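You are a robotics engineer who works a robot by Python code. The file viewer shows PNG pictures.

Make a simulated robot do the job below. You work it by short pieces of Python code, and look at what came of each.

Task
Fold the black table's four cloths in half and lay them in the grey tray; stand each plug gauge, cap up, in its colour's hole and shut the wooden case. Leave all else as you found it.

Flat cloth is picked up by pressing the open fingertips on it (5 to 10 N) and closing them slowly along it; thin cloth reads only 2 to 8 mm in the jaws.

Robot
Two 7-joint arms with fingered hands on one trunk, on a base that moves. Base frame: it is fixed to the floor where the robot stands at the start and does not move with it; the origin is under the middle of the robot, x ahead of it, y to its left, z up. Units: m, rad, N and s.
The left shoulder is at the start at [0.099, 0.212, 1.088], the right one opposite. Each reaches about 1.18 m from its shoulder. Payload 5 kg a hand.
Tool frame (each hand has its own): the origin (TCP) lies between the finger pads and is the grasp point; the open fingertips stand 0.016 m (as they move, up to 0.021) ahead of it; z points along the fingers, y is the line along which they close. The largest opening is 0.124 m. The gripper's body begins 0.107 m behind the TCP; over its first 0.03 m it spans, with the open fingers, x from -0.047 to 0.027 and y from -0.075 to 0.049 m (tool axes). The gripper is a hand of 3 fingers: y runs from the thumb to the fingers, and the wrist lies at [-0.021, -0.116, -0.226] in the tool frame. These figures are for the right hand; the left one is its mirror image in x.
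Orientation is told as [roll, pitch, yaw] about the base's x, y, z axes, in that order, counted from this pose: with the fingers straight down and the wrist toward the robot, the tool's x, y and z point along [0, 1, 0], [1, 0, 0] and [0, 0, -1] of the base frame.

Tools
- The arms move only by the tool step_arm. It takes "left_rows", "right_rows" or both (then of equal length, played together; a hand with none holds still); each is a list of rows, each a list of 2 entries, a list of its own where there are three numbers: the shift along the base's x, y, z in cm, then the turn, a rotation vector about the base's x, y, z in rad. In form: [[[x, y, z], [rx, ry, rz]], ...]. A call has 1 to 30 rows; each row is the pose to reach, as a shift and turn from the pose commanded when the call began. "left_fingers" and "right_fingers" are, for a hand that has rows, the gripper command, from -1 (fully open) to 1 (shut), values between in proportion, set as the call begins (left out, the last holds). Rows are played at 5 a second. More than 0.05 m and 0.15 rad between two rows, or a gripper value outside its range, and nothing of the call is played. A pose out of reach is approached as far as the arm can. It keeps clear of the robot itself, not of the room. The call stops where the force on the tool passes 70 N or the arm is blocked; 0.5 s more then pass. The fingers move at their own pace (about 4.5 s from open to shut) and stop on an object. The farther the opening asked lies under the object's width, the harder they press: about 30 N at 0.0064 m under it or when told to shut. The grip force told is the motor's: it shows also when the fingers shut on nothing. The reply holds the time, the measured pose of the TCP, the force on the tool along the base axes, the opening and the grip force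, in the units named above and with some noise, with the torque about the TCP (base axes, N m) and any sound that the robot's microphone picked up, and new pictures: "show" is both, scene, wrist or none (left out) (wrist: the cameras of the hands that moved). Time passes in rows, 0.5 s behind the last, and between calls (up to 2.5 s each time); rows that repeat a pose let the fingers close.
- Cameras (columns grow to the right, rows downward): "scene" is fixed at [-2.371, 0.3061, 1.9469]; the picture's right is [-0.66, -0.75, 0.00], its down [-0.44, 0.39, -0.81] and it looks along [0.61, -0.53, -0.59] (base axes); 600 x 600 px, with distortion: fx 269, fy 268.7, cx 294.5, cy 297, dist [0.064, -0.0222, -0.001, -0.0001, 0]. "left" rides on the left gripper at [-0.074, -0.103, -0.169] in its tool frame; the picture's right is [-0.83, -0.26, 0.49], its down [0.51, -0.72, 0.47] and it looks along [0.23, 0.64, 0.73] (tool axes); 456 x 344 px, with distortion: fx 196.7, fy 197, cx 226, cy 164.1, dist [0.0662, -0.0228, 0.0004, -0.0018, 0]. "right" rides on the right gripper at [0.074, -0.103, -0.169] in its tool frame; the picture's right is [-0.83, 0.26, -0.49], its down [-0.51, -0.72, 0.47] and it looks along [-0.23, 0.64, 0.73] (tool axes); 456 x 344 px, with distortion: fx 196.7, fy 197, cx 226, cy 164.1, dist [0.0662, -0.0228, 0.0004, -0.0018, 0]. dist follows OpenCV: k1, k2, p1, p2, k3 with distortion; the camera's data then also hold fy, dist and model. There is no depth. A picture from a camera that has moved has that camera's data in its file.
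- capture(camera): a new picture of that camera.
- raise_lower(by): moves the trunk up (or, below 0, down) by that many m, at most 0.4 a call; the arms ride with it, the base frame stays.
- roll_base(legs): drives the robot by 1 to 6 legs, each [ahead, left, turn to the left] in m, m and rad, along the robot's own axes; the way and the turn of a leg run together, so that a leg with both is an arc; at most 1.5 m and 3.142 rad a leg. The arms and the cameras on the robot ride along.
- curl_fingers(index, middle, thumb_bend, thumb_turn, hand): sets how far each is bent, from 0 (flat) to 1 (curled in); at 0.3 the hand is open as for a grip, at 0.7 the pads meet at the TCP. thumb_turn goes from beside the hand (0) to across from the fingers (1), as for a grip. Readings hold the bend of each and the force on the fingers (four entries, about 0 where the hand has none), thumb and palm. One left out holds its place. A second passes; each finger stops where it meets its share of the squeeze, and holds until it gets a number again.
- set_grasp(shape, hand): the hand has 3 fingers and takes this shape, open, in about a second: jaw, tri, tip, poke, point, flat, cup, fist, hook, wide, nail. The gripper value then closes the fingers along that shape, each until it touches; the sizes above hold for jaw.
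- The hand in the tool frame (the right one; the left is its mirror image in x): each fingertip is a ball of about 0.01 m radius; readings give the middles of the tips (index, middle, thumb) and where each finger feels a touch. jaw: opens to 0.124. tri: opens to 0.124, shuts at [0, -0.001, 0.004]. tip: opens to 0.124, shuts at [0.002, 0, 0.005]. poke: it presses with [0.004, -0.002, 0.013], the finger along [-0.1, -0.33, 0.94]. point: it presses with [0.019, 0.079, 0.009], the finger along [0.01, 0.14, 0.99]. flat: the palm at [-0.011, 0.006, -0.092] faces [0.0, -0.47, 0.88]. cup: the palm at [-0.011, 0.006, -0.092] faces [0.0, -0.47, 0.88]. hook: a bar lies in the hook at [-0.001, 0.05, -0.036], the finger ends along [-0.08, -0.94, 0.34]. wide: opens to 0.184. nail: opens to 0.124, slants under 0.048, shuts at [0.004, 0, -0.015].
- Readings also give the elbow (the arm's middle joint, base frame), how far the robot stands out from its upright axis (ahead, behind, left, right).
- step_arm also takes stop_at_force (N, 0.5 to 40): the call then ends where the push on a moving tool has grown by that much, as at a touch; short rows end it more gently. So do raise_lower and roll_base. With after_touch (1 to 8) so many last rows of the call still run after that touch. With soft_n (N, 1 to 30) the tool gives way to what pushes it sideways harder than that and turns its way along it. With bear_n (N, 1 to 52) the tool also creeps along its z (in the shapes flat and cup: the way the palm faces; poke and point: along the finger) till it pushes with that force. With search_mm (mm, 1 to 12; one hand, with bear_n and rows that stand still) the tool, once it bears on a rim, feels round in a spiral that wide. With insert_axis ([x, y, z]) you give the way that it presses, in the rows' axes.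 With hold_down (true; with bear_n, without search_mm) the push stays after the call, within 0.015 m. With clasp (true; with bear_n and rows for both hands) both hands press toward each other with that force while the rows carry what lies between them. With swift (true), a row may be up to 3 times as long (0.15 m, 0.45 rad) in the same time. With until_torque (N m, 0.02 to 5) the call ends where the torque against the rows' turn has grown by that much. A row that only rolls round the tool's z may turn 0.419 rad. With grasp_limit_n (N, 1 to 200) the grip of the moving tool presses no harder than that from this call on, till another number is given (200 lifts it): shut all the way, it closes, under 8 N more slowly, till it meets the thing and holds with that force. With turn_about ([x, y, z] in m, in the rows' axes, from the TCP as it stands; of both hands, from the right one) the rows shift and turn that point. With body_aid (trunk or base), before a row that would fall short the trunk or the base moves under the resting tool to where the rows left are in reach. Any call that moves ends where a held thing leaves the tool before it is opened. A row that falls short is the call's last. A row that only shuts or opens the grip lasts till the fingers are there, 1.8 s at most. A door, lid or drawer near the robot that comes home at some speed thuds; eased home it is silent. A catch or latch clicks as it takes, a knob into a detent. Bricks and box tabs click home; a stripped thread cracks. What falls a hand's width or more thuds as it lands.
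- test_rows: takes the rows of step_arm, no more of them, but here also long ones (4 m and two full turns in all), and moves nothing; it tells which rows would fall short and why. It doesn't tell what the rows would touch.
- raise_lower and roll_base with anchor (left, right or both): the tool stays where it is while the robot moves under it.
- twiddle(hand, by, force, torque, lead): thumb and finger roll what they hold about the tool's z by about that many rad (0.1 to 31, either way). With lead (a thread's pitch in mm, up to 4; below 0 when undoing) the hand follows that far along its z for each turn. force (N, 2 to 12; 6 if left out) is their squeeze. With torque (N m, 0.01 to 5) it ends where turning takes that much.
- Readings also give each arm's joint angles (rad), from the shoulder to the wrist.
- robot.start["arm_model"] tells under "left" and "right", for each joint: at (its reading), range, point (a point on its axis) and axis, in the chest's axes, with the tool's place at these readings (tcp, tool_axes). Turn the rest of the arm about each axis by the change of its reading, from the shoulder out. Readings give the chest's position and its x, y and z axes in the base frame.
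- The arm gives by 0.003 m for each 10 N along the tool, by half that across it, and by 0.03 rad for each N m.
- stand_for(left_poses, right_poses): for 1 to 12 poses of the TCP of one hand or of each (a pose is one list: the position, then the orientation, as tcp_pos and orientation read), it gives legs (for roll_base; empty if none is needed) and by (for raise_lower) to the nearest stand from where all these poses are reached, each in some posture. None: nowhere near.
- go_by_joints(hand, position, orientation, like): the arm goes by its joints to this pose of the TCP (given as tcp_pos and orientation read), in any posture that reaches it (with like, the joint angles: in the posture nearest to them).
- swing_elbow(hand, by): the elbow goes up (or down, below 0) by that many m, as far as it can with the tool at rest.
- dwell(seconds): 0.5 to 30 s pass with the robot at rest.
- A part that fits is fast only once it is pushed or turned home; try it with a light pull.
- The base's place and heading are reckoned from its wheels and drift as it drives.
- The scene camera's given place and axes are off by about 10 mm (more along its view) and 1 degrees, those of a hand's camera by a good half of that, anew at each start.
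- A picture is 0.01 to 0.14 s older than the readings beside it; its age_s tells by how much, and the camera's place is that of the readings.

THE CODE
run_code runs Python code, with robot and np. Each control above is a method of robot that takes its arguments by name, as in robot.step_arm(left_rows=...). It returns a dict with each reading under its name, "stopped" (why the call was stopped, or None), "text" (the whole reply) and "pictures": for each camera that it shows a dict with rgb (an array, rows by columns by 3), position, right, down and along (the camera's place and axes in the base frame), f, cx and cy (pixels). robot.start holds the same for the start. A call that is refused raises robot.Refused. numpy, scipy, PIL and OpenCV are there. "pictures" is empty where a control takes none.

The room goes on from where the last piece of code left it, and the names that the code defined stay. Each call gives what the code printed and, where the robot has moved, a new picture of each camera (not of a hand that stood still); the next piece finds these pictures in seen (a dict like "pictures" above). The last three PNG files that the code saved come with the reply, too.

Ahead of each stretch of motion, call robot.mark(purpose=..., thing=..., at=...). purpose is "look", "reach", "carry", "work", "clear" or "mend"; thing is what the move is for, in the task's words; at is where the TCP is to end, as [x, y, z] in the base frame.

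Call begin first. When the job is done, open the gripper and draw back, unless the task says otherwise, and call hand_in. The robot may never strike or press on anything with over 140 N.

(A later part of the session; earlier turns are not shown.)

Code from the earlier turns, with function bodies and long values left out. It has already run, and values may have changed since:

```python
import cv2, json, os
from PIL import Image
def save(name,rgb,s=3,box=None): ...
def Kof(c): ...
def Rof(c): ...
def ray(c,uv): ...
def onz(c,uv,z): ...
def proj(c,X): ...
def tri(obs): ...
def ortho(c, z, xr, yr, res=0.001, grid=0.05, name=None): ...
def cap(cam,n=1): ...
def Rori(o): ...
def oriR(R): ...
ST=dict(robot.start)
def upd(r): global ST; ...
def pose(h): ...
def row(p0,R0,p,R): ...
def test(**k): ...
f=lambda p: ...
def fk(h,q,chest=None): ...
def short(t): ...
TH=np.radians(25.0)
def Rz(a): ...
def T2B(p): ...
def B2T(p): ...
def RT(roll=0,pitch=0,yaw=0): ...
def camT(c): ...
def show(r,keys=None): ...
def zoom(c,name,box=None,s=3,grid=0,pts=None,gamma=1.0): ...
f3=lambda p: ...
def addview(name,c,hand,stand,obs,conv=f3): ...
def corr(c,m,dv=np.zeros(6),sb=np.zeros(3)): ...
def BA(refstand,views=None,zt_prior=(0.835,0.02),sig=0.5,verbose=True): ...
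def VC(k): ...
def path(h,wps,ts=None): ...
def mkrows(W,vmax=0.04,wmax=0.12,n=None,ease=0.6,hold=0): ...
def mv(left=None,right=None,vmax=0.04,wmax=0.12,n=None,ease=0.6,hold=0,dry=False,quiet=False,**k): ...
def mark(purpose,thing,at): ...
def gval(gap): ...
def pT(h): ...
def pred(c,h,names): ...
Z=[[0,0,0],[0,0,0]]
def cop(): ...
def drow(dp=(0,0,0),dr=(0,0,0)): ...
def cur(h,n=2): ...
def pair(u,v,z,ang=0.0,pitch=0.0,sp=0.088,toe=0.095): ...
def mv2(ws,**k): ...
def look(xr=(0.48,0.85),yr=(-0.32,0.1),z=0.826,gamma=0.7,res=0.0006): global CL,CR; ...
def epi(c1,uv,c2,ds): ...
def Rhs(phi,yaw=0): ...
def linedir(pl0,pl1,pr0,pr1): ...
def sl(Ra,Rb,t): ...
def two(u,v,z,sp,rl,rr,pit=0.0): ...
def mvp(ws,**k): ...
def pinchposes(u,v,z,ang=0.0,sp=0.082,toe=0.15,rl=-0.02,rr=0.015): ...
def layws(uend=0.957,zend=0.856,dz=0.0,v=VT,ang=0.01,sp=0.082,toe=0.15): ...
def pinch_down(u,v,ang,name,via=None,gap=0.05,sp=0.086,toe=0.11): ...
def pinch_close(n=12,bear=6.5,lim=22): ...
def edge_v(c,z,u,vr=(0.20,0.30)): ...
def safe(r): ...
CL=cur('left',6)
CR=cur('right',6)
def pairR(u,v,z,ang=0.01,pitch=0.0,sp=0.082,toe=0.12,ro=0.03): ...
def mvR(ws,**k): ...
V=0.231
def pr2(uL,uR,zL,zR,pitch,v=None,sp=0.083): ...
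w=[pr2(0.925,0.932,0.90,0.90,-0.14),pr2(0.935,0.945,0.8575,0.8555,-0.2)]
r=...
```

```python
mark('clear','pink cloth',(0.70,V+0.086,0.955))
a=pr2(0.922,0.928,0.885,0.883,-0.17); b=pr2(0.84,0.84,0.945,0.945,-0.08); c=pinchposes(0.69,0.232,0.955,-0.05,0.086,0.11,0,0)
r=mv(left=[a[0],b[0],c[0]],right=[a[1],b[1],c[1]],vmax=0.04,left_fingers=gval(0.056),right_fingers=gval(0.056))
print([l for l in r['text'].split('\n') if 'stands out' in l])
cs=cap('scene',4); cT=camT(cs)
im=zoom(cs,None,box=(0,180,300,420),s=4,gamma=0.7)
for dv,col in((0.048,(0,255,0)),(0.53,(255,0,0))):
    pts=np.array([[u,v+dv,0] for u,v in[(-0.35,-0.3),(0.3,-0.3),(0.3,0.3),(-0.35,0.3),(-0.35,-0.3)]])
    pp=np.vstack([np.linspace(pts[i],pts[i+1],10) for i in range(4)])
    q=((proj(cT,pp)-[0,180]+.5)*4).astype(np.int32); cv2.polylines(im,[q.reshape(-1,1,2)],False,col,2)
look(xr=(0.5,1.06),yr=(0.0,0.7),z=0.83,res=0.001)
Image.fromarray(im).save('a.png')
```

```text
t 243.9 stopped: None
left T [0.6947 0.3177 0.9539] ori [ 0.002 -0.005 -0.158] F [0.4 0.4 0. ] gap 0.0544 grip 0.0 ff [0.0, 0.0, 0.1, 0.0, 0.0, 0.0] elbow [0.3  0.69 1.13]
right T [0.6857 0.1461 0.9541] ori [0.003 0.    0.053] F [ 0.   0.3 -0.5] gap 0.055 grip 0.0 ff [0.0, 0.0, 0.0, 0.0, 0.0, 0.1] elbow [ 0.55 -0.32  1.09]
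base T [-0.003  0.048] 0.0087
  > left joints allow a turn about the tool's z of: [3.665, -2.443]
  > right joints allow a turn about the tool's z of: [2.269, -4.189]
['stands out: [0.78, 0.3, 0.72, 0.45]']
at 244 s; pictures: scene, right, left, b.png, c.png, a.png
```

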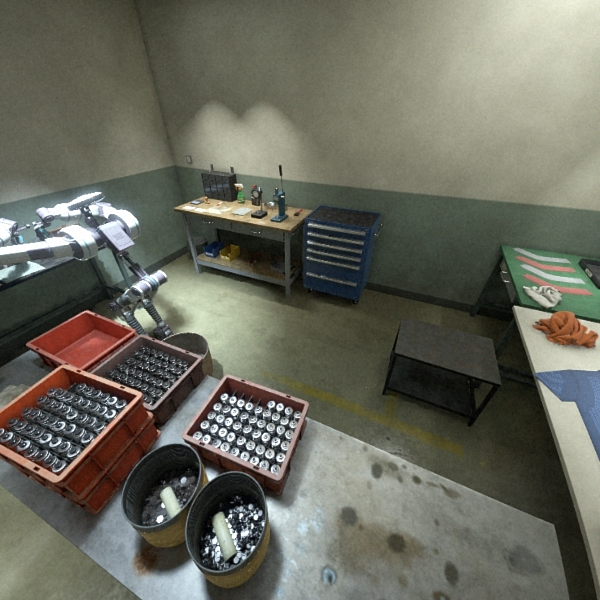

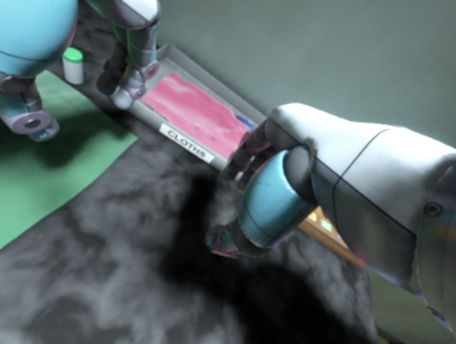

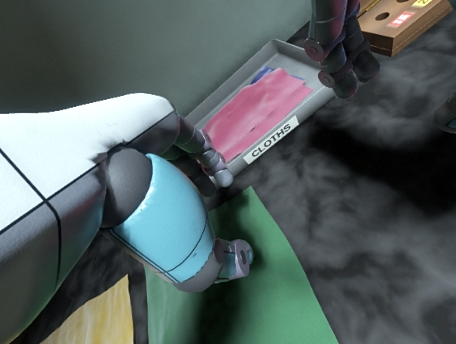

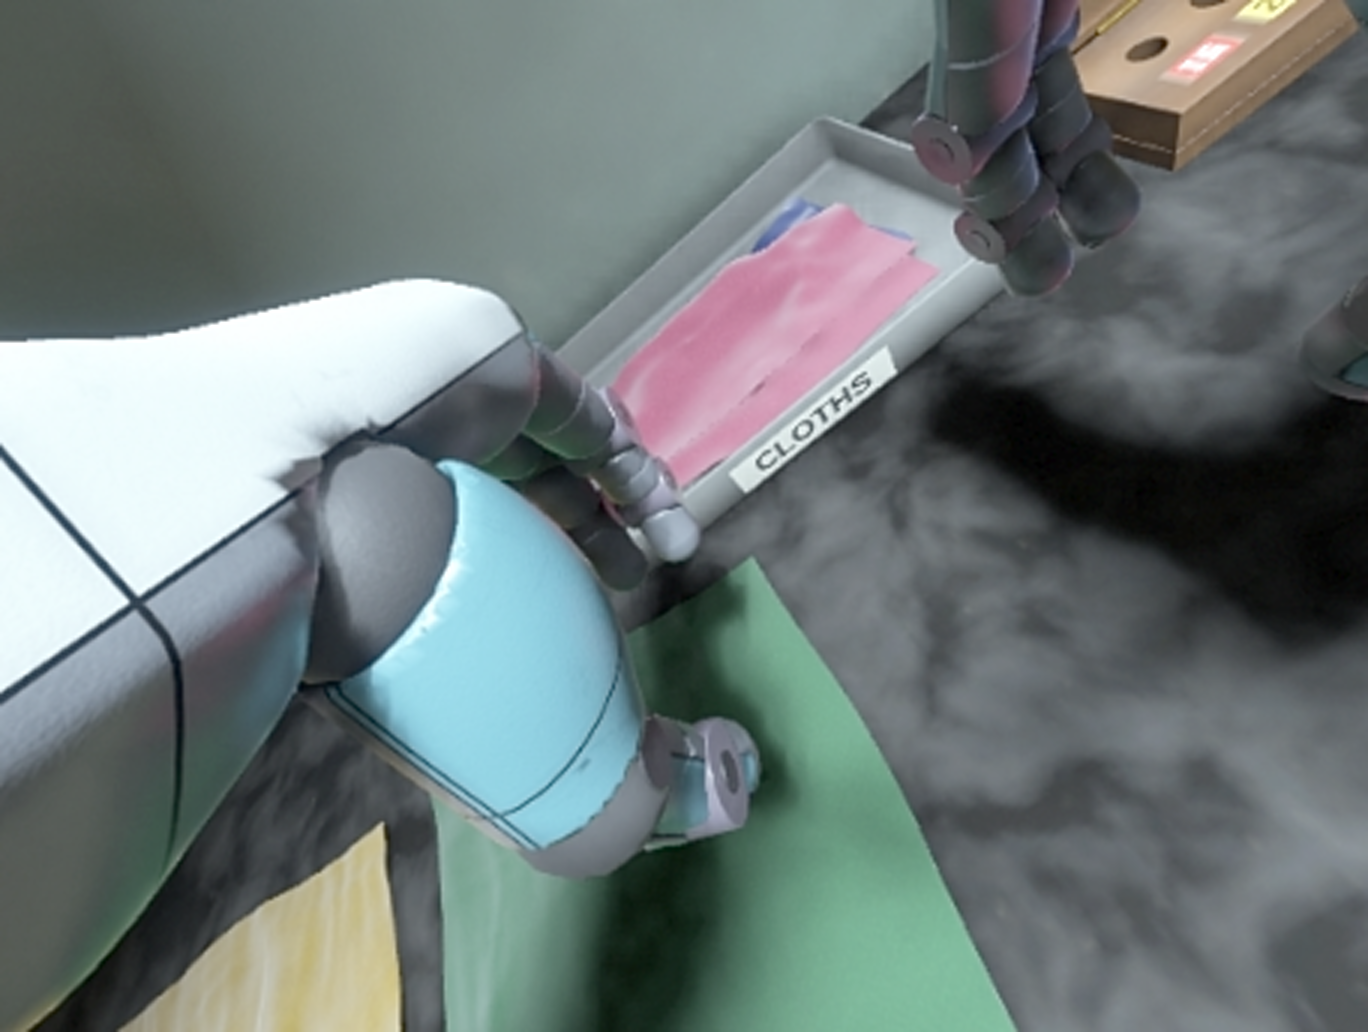

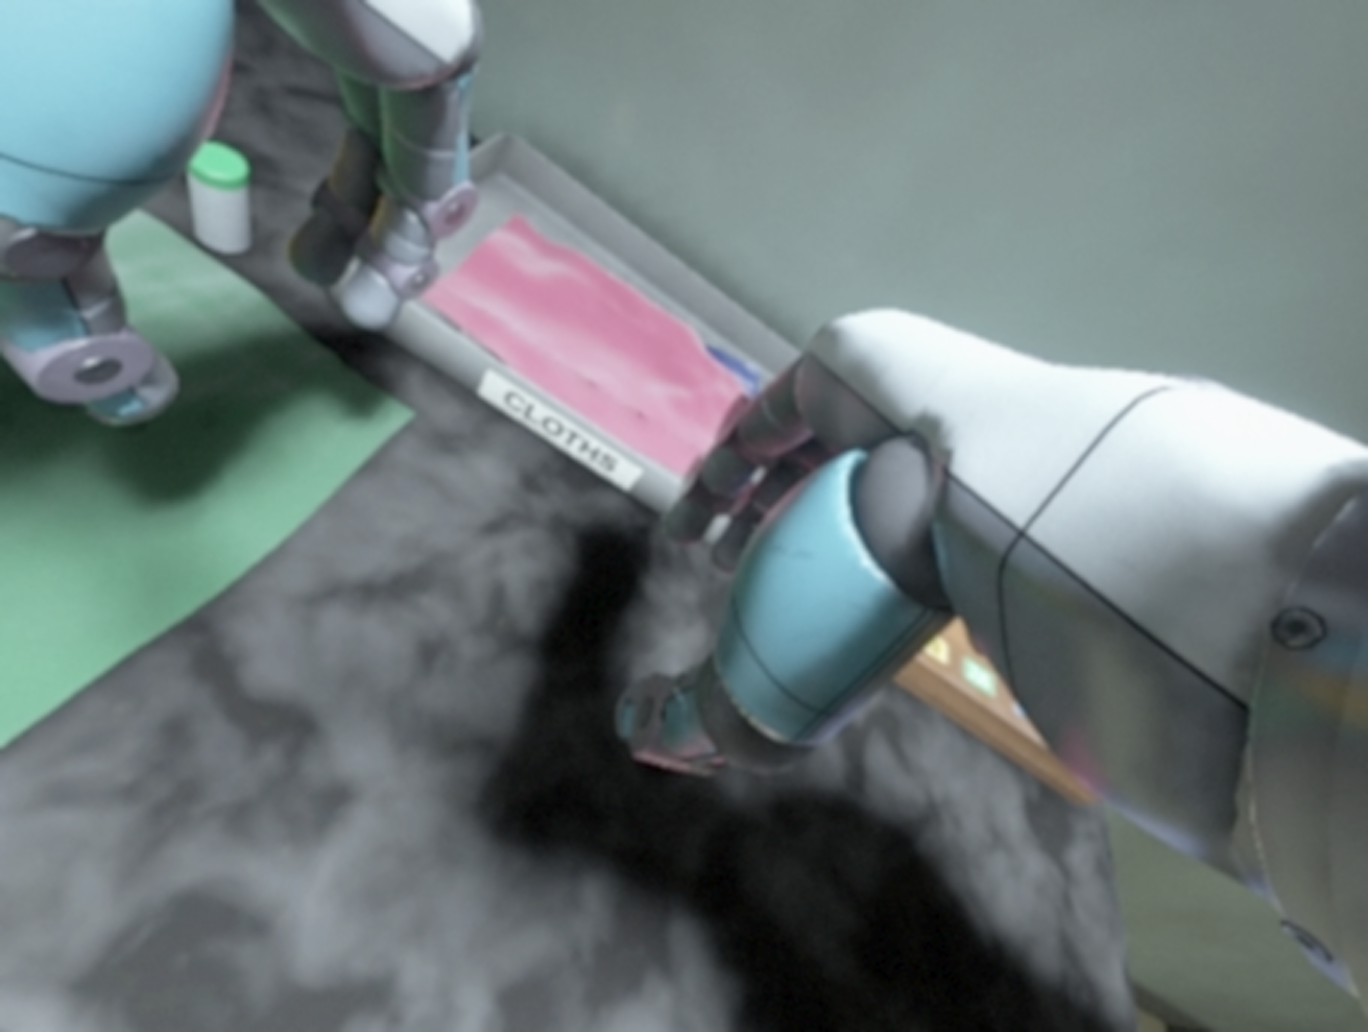

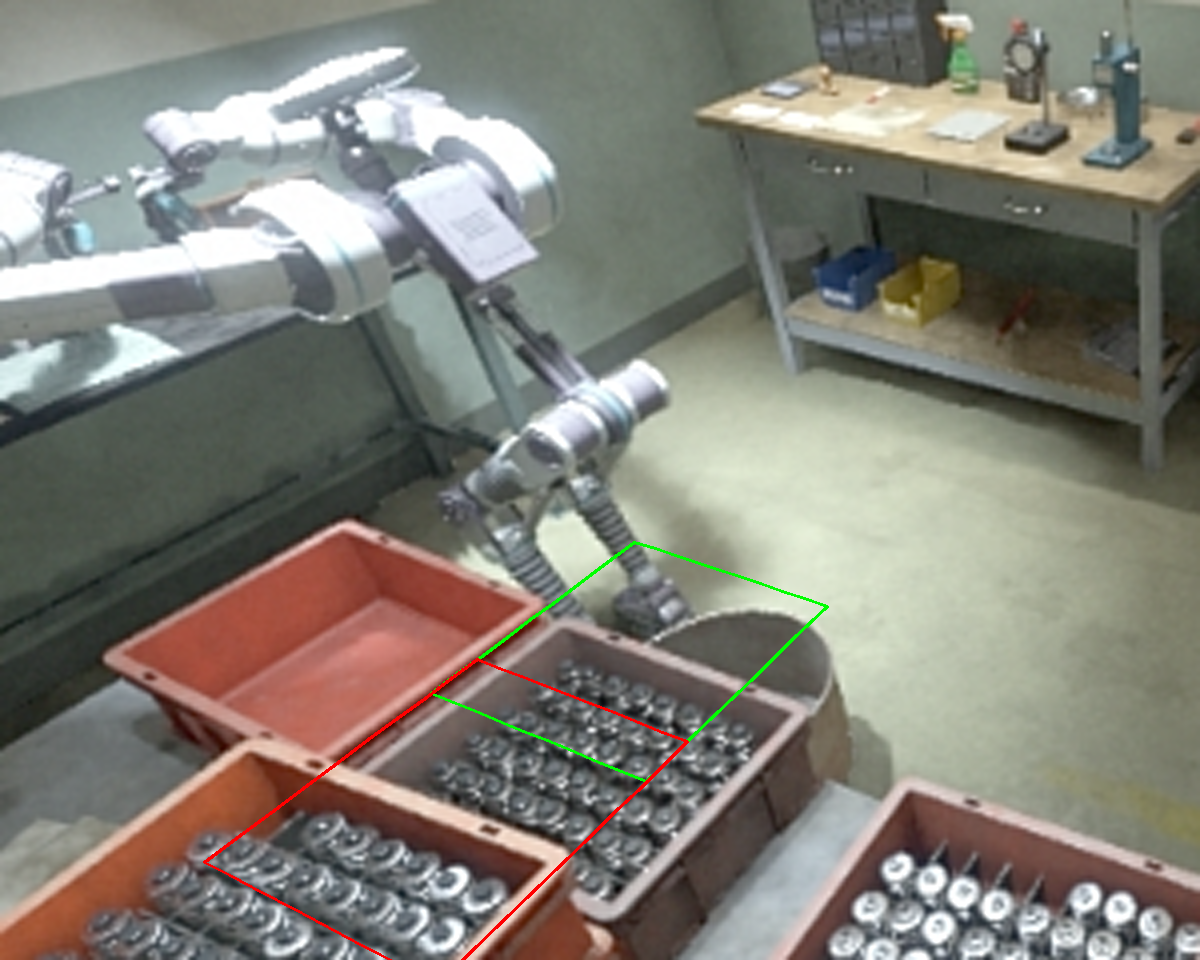

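```python
def s4(p): return ((p[0])/4-0.5,(p[1])/4-0.5+180)
print('cam',cT['position'])
print('drum foot',onz(cT,s4((850,775)),0).round(2))
for z in (0.25,0.35,0.45,0.6):
    print(z,'rim far',onz(cT,s4((760,610)),z).round(2),'rim right',onz(cT,s4((833,670)),z).round(2),'rim left',onz(cT,s4((655,640)),z).round(2))
for z in (0.75,0.85): print('table edge',onz(cT,s4((835,785)),z).round(2),onz(cT,s4((120,685)),z).round(2),onz(cT,s4((0,750)),z).round(2))
for z in (0.9,1.0): print('crate',onz(cT,s4((350,520)),z).round(2),onz(cT,s4((540,598)),z).round(2))
print('feet',onz(cT,s4((650,630)),0.05).round(2))
zoom(cs,'a.png',box=(90,280,240,400),s=8,gamma=0.7)
zoom(CL,'b.png',box=(0,200,456,344),s=3,gamma=0.6)
```

```text
cam [-2.01949231  1.27944871  1.9469    ]
drum foot [-0.74  0.16  0.  ]
0.25 rim far [-0.43  0.01  0.25] rim right [-0.7   0.1   0.25] rim left [-0.29  0.18  0.25]
0.35 rim far [-0.53  0.09  0.35] rim right [-0.78  0.17  0.35] rim left [-0.39  0.24  0.35]
0.45 rim far [-0.62  0.16  0.45] rim right [-0.86  0.24  0.45] rim left [-0.5   0.31  0.45]
0.6 rim far [-0.76  0.28  0.6 ] rim right [-0.97  0.34  0.6 ] rim left [-0.65  0.4   0.6 ]
table edge [-1.23  0.61  0.75] [-0.18  0.87  0.75] [-0.16  1.    0.75]
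table edge [-1.29  0.67  0.85] [-0.33  0.9   0.85] [-0.32  1.02  0.85]
crate [-0.35  0.58  0.9 ] [-0.75  0.6   0.9 ]
crate [-0.51  0.65  1.  ] [-0.87  0.66  1.  ]
feet [-0.05  0.03  0.05]
at 244 s; pictures: a.png, b.png
```

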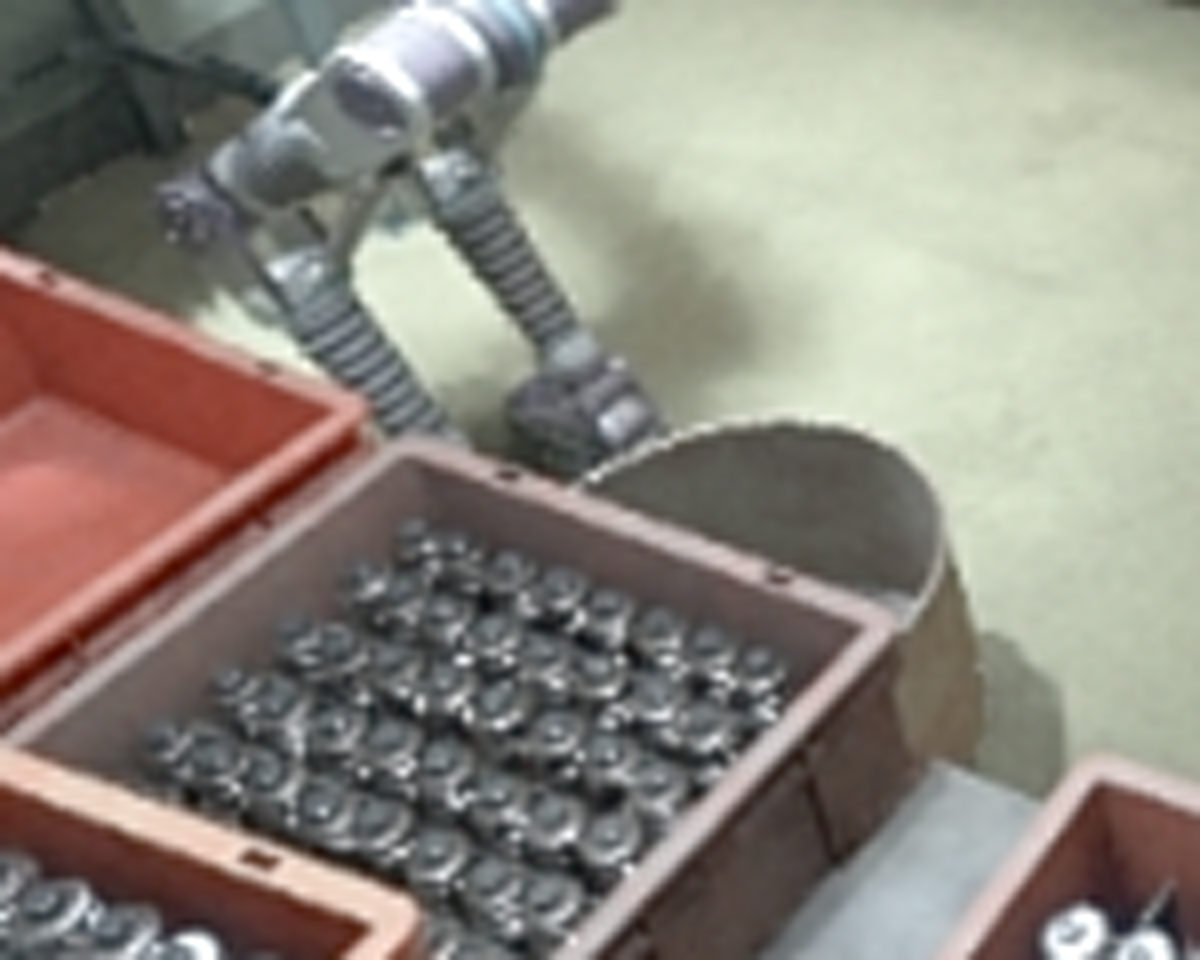

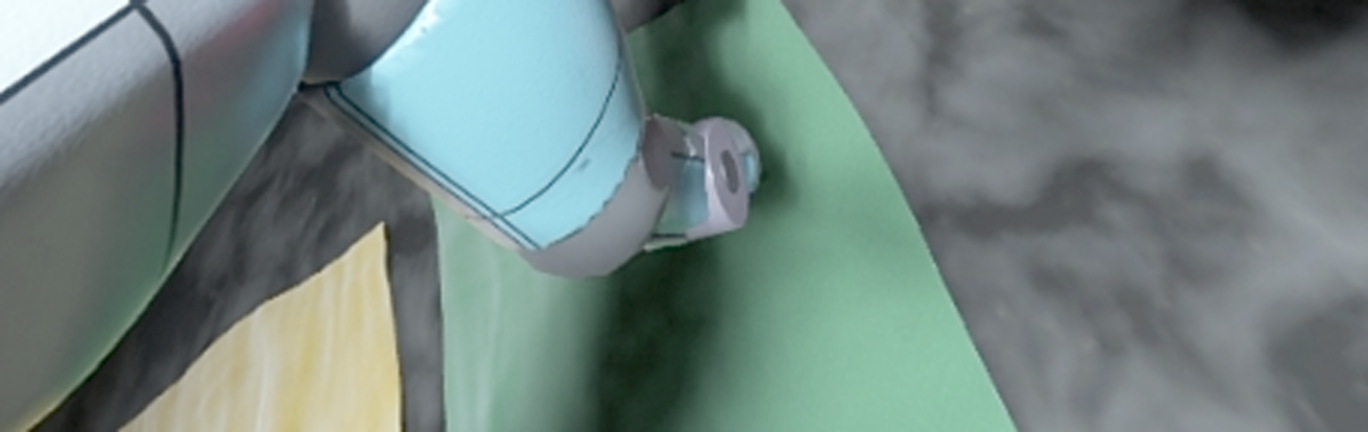

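```python
def onv(c,uv,v):
    o,d=ray(c,uv); return o+d*(v-o[1])/d[1]
for z in (0.85,0.9,0.95,1.0):
    P=[onz(cT,s4(p),z) for p in((105,657),(350,520),(545,598))]
    Q=[onz(cT,s4(p),z) for p in((565,620),(812,710),(610,915))]
    print(z,np.round(P,2).tolist(),'sides',np.linalg.norm(P[1]-P[0]).round(3),np.linalg.norm(P[2]-P[1]).round(3),'| crate2',np.linalg.norm(Q[1]-Q[0]).round(3),np.linalg.norm(Q[2]-Q[1]).round(3))
print('left hip',onv(cT,s4((545,440)),0.248).round(2),'right hip',onv(cT,s4((655,380)),-0.152).round(2),'pack',onv(cT,s4((535,255)),-0.05).round(2),onv(cT,s4((480,285)),0.15).round(2),'knee',onv(cT,s4((452,505)),0.2).round(2))
zoom(cs,'a.png',box=(0,290,200,520),s=5,gamma=0.6,grid=20)
zoom(cs,'b.png',box=(0,380,600,600),s=2,gamma=0.6,grid=50)
# reach tests from other stands: express the target poses in the present stand
def rel(P,R,stand):
    b=ST['robot x, y, heading']; b0=B2T([b[0],b[1],0]); h0=b[2]-TH
    A=Rz(h0-stand[2]); return b0+A@(np.array(P)-np.array([stand[0],stand[1],0])), Rz(TH)@A@Rz(-TH)@R
def trystand(stand,poses):
    L=[rel(*p[0],stand) for p in poses]; Rr=[rel(*p[1],stand) for p in poses]
    t=test(left=[(T2B(p),R) for p,R in L],right=[(T2B(p),R) for p,R in Rr]); return short(t)[:260]
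for st in [(0,0.248,0),(0,0.30,0.0),(0.0,0.30,0.3),(0.03,0.35,0.3),(0.03,0.35,0.4),(0.05,0.38,0.25)]:
    print(st,'green',trystand(st,[pinchposes(0.663,0.432,z,-0.055,0.086,0.11,0,0) for z in(0.95,0.84,1.0)]))
    print(st,'yellow',trystand(st,[pinchposes(0.667,0.715,z,0.0,0.086,0.11,0,0) for z in(0.95,0.84,1.0)]))
    print(st,'tray',trystand(st,[pairR(0.78,0.225,0.99),pairR(0.88,0.225,0.92),pairR(0.975,0.225,0.865,0,-0.15)]))
```

```text
0.85 [[-0.26, 0.88, 0.85], [-0.27, 0.55, 0.85], [-0.69, 0.56, 0.85]] sides 0.327 0.426 | crate2 0.431 0.317
0.9 [[-0.34, 0.89, 0.9], [-0.35, 0.58, 0.9], [-0.75, 0.6, 0.9]] sides 0.312 0.407 | crate2 0.411 0.303
0.95 [[-0.42, 0.91, 0.95], [-0.43, 0.62, 0.95], [-0.81, 0.63, 0.95]] sides 0.297 0.388 | crate2 0.392 0.288
1.0 [[-0.5, 0.93, 1.0], [-0.51, 0.65, 1.0], [-0.87, 0.66, 1.0]] sides 0.282 0.368 | crate2 0.372 0.274
left hip [-0.33  0.25  0.83] right hip [-0.13 -0.15  0.69] pack [-0.05 -0.05  1.01] [-0.17  0.15  1.06] knee [0.15 0.2  0.5 ]
(0, 0.248, 0) green every row is in reach
(0, 0.248, 0) yellow every row is in reach
(0, 0.248, 0) tray every row is in reach
(0, 0.3, 0.0) green every row is in reach
(0, 0.3, 0.0) yellow every row is in reach
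(0, 0.3, 0.0) tray every row is in reach
(0.0, 0.3, 0.3) green every row is in reach
(0.0, 0.3, 0.3) yellow every row is in reach
(0.0, 0.3, 0.3) tray every row is in reach
(0.03, 0.35, 0.3) green every row is in reach
(0.03, 0.35, 0.3) yellow every row is in reach
(0.03, 0.35, 0.3) tray every row is in reach
(0.03, 0.35, 0.4) green every row is in reach
(0.03, 0.35, 0.4) yellow every row is in reach
(0.03, 0.35, 0.4) tray every row is in reach
(0.05, 0.38, 0.25) green every row is in reach
(0.05, 0.38, 0.25) yellow every row is in reach
(0.05, 0.38, 0.25) tray every row is in reach
at 244 s; pictures: scene, a.png, b.png
```

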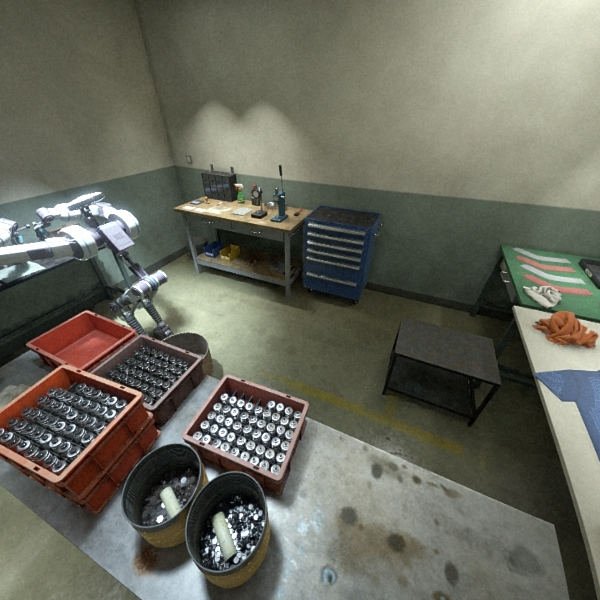

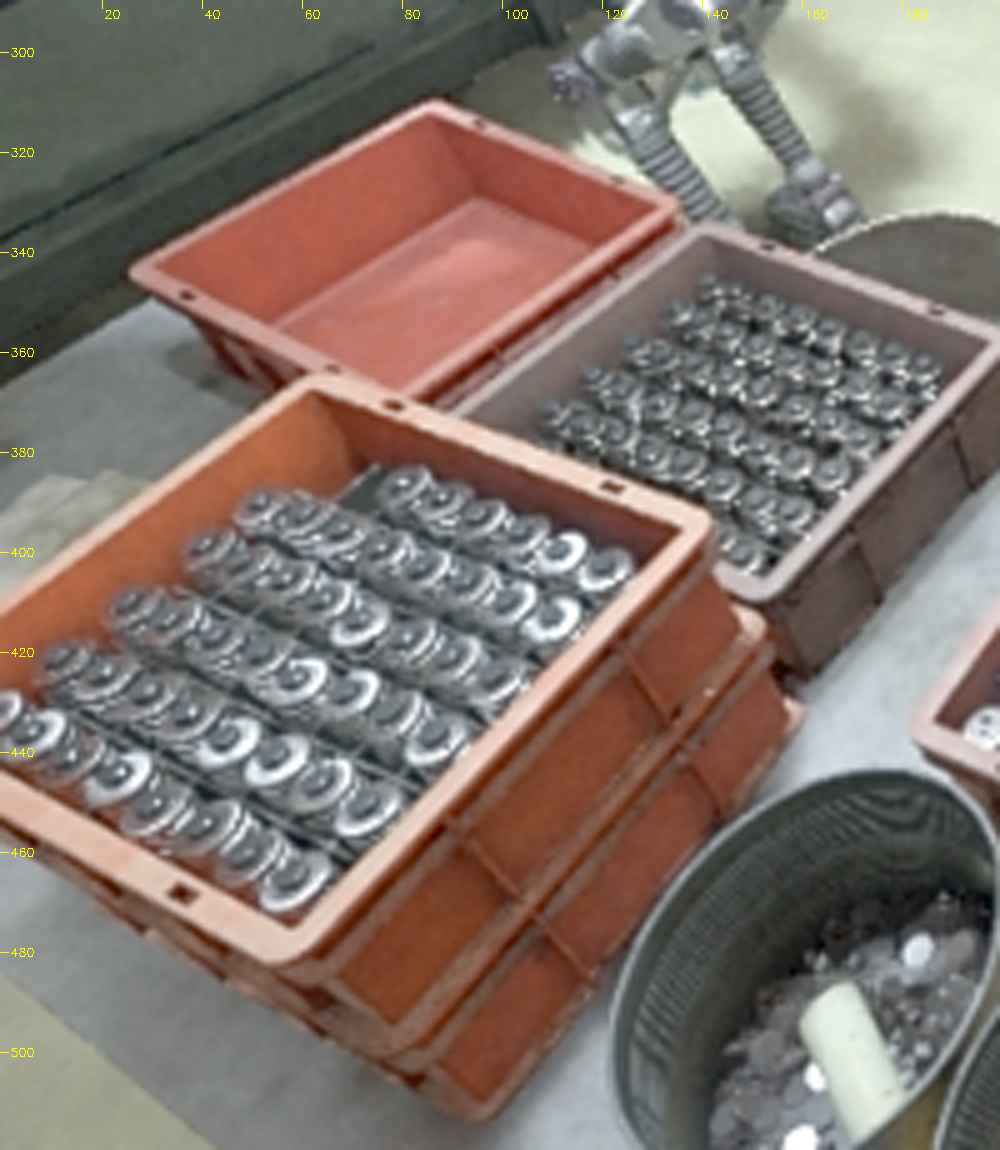

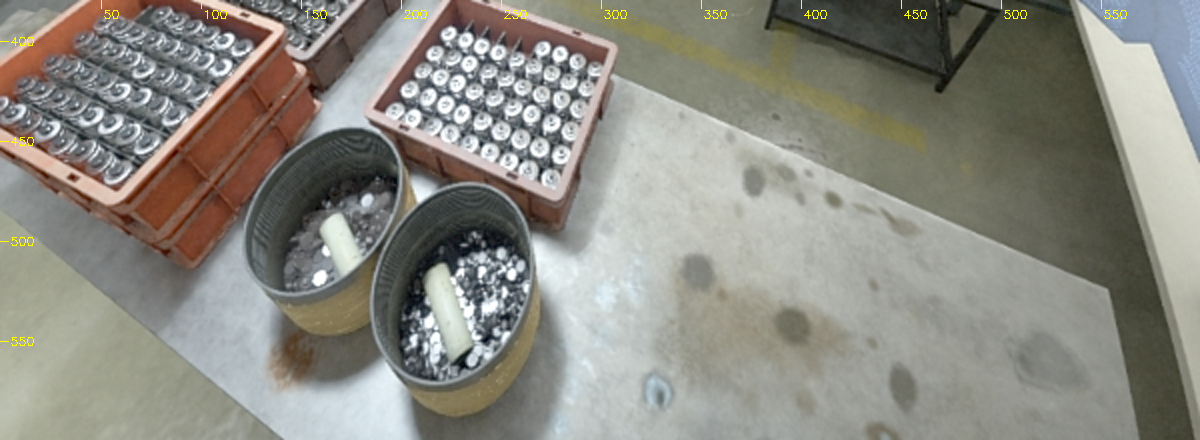

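```python
for st in [(-0.003,0.048,0.0087),(0,0.12,0),(0,0.18,0),(0,0.22,0),(0,0.248,0)]:
    print(st,'green',trystand(st,[pinchposes(0.663,0.432,z,-0.055,0.086,0.11,0,0) for z in(0.95,0.84,1.0)]))
    print(st,'yellow',trystand(st,[pinchposes(0.667,0.715,z,0.0,0.086,0.11,0,0) for z in(0.95,0.84,1.0)]))
print(ST['left_joint angles'],ST['right_joint angles'])
print([ (j['range']) for j in robot.start['arm_model']['left']['joints']] if 'joints' in robot.start['arm_model']['left'] else robot.start['arm_model']['left'])
```

```text
(-0.003, 0.048, 0.0087) green every row is in reach
(-0.003, 0.048, 0.0087) yellow right hand would fall short: row 1, 2, 3 (row 1: joint 2 at its end (1 is at the shoulder); short by 0.091 m and 0.0 rad; no clear posture reaches the
(0, 0.12, 0) green every row is in reach
(0, 0.12, 0) yellow right hand would fall short: row 1, 2, 3 (row 1: joint 2 at its end (1 is at the shoulder); short by 0.022 m and 0.0 rad; no clear posture reaches the
(0, 0.18, 0) green every row is in reach
(0, 0.18, 0) yellow every row is in reach
(0, 0.22, 0) green every row is in reach
(0, 0.22, 0) yellow every row is in reach
(0, 0.248, 0) green every row is in reach
(0, 0.248, 0) yellow every row is in reach
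[2.391, 1.189, -1.574, 2.143, 1.244, -1.227, 0.853] [2.203, 0.41, -1.365, 2.005, 1.005, -1.71, 1.45]
{'at': [0.78103, 1.40115, 0.51191, 2.31658, 1.46451, -1.67587, 0.66183], 'range': [[-1.15192, 2.96706], [-0.40143, 2.56563], [-2.56563, 2.56563], [0.03491, 2.51327], [-2.86234, 2.86234], [-2.00713, 2.00713], [-3.00197, 3.00197]], 'point': [[0.02, 0.1279, 0.0], [0.02, 0.2117, 0.0], [0.0371, 0.3532, -0.0172], [0.0869, 0.6862, -0.023], [0.1144, 0.6283, 0.108], [0.1518, 0.4457, 0.3434], [0.2045, 0.4457, 0.3277]], 'axis': [[0.0, -1.0, 0.0], [0.7101, 0.0, 0.7041], [-0.1188, -0.9857, 0.1199], [0.9528, -0.1472, -0.2654], [-0.1245, 0.6081, -0.7841], [-0.1741, -0.7913, -0.5861], [-0.9584, -0.0006, 0.2855]], 'slides': [False, False, False, False, False, False, False], 'tcp': [0.3789, 0.4243, 0.2307], 'tool_axes': [[-0.0017, 1.0, -0.0036], [0.8048, 0.0035, 0.5936], [0.5936, -0.0019, -0.8048]]}
at 244 s; pictures: scene
```

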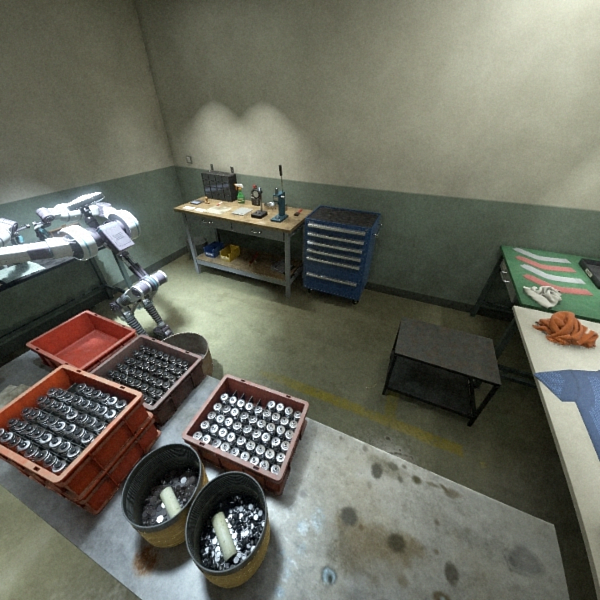

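```python
mark('reach','green cloth',(0.695,0.51,0.954))
r=robot.roll_base(legs=[[0.002,0.192,0.0]]); show(r)
look(xr=(0.48,1.06),yr=(0.1,0.9),z=0.826,res=0.0012)
```

```text
t 246.3 stopped: None
left T [0.6937 0.5077 0.954 ] ori [ 0.002 -0.003 -0.155] F [0.4 0.  0. ] gap 0.0544 grip 0.1 ff [0.1, 0.1, 0.0, 0.0, 0.1, 0.0] elbow [0.3  0.88 1.13]
right T [0.6857 0.3363 0.9538] ori [0.004 0.002 0.058] F [ 0.2  0.5 -0.3] gap 0.055 grip 0.1 ff [0.0, 0.1, 0.0, 0.0, 0.0, 0.1] elbow [ 0.55 -0.13  1.09]
base T [-0.003  0.242] 0.0147
at 246 s; pictures: scene, right, left, a.png, b.png, c.png
```

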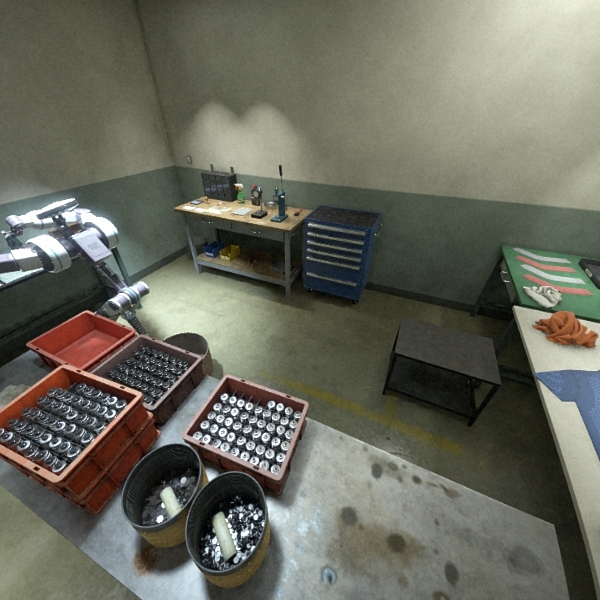

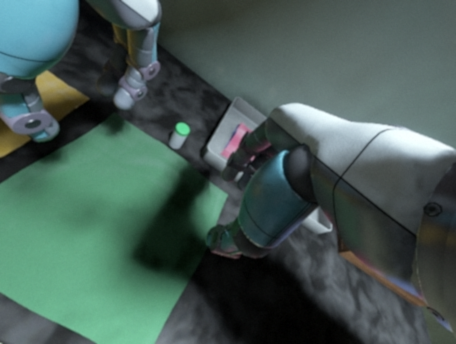

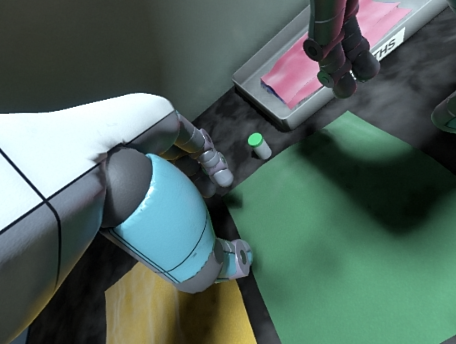

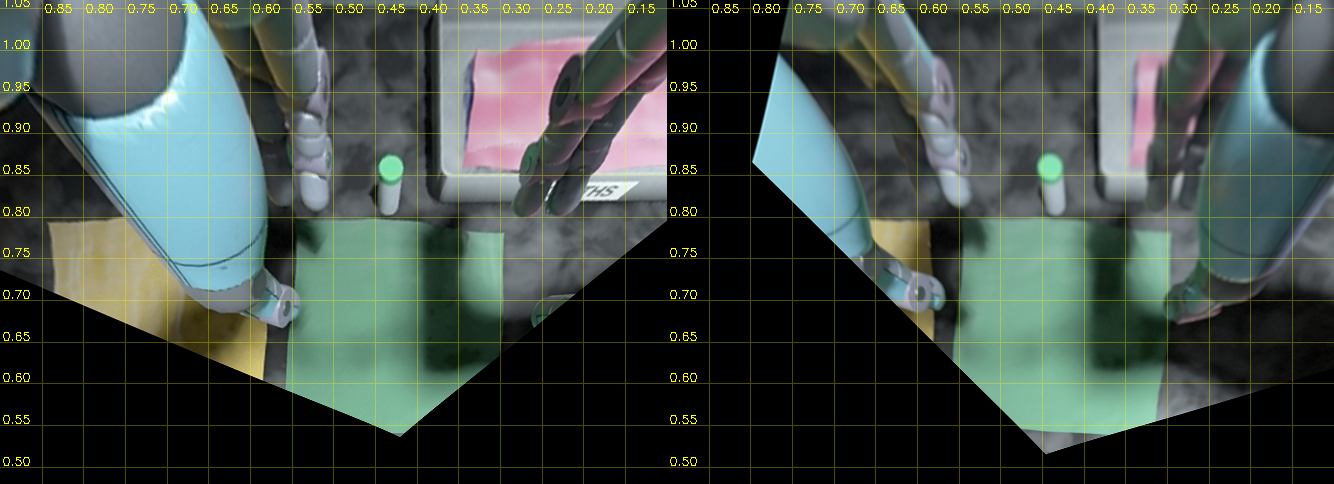

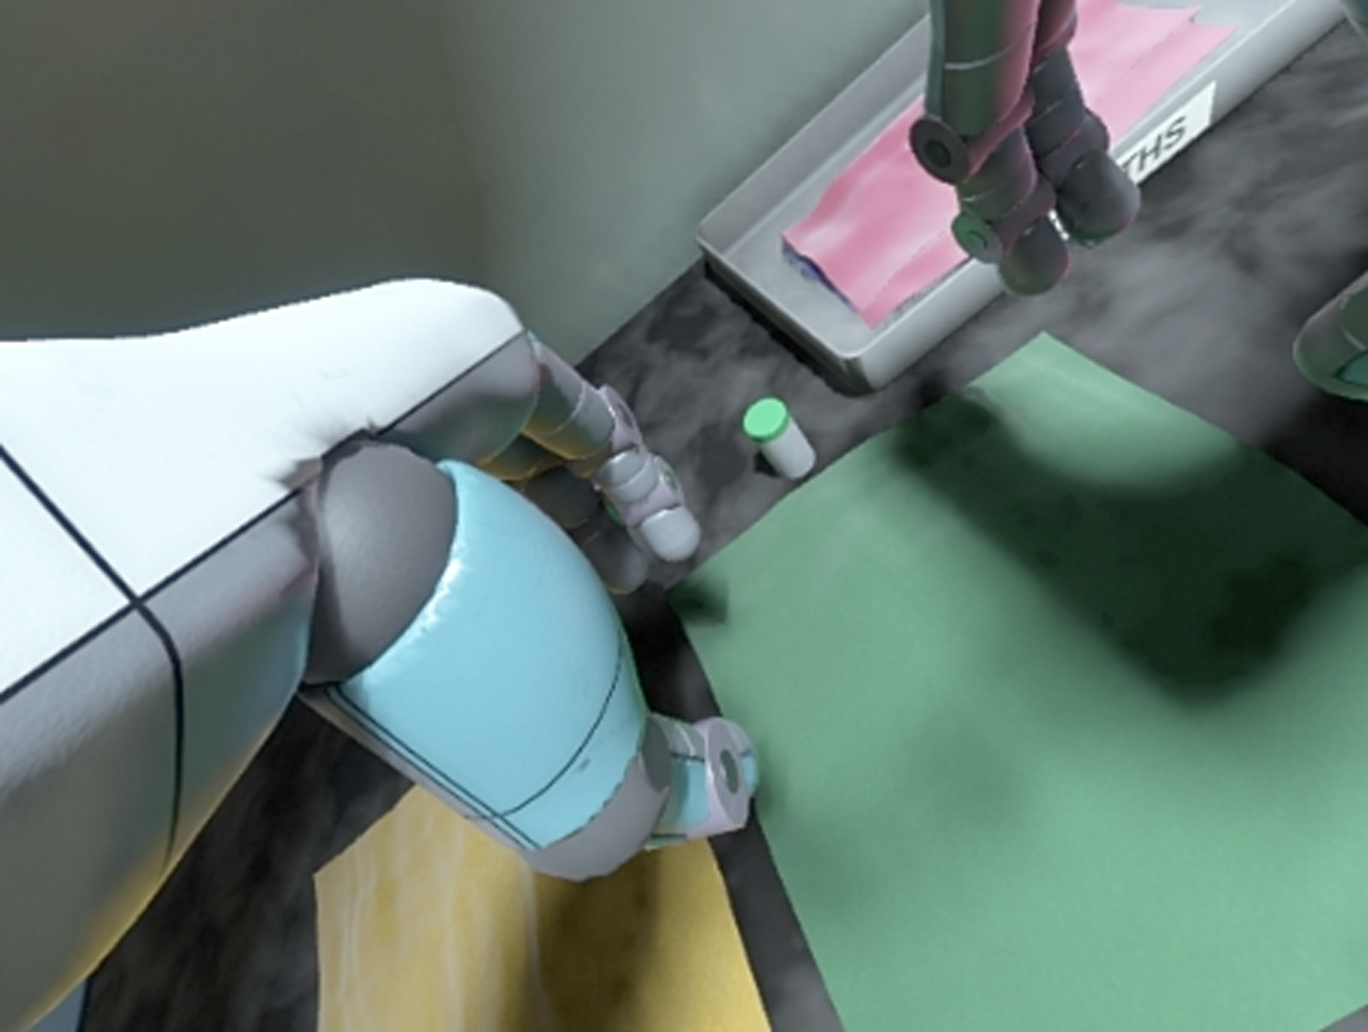

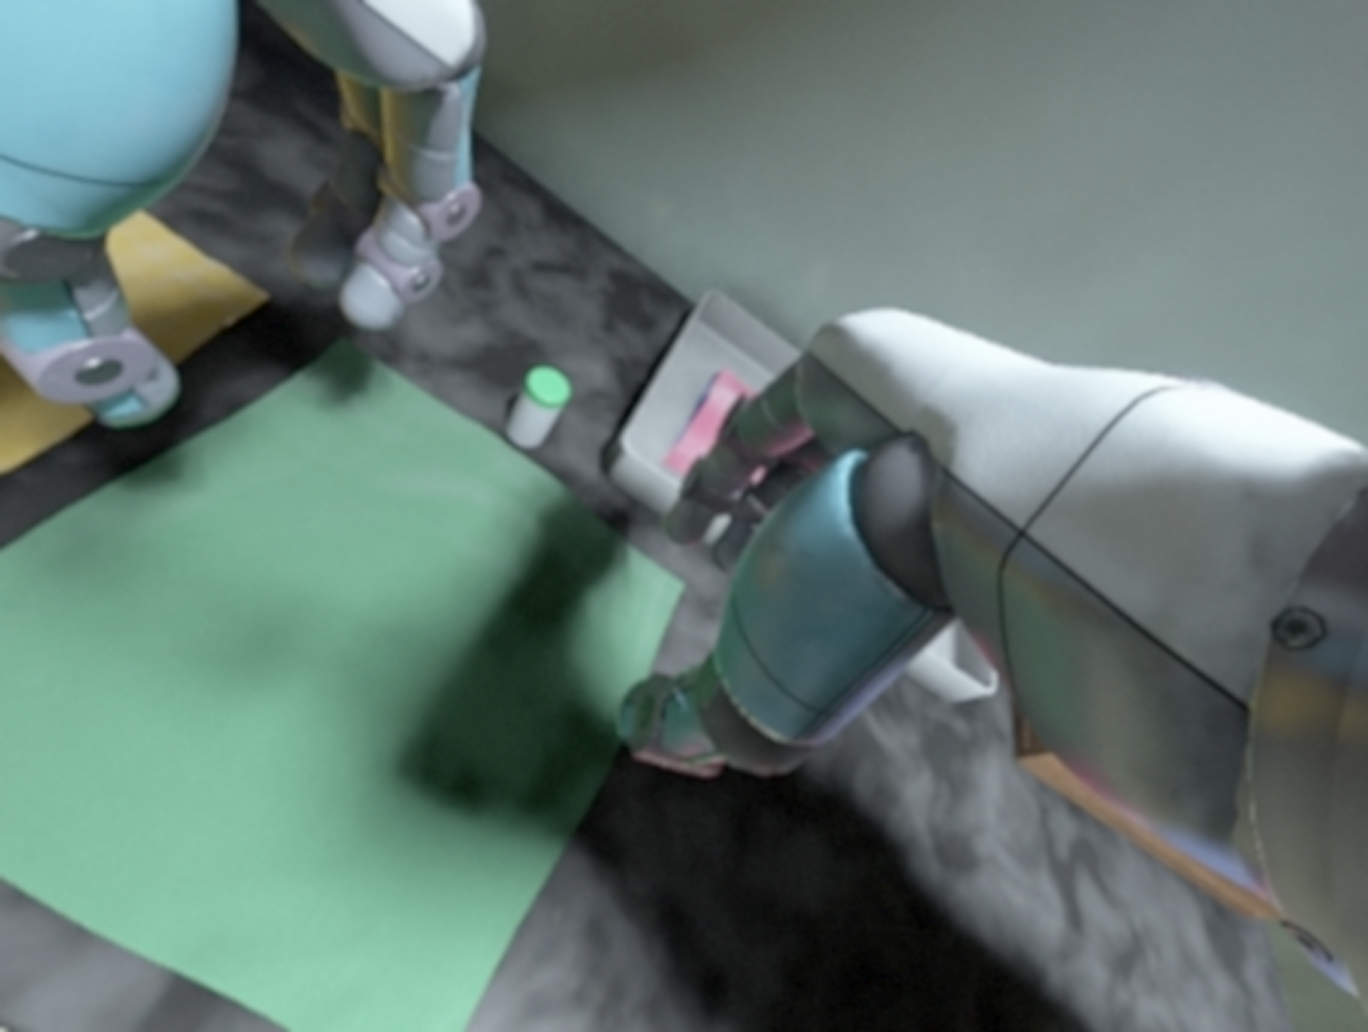

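```python
im=[ortho(c,0.826,(0.5,0.84),(0.27,0.6),res=0.0005,grid=0.05) for c in(CL,CR)]
Image.fromarray(np.hstack(im)).save('d.png')
pinch_down(0.6645,0.428,-0.06,'green cloth',gap=0.056)
look(xr=(0.48,0.86),yr=(0.24,0.62),z=0.826,res=0.0006)
```

```text
t 249.0 stopped: None
left T [0.669  0.5146 0.84  ] ori [-0.009 -0.009 -0.171] F [ 0.9 -0.1  4. ] gap 0.0562 grip 0.0 ff [0.0, 0.0, 0.1, 0.0, 0.1, 0.0] elbow [0.27 0.9  1.09]
right T [0.6587 0.3432 0.8377] ori [ 0.005 -0.005  0.051] F [0.7 0.2 8.5] gap 0.0554 grip 0.0 ff [3.7, 0.1, 0.0, 0.1, 1.2, 0.0] elbow [ 0.55 -0.13  1.03]
base T [-0.003  0.242] 0.0147
  > left joints allow a turn about the tool's z of: [3.84, -2.094]
  > right joints allow a turn about the tool's z of: [2.094, -4.363]
left [ 0.94 -0.11  4.  ] cop u,v 0.037 -0.02 [None, [0.0172, 0.0475, 0.0018], None]
right [0.66 0.24 8.5 ] cop u,v 0.016 -0.005 [[0.0143, 0.0398, 0.016], None, [0.0051, -0.0444, 0.0157]]
[[-0.0081, 0.0374, 0.0049], [0.016, 0.038, 0.0046], [0.0008, -0.0391, 0.0037]] [[0.0089, 0.0384, 0.0047], [-0.0163, 0.0377, 0.0041], [-0.0001, -0.0389, 0.0047]]
at 249 s; pictures: scene, right, left, a.png, b.png, c.png
```

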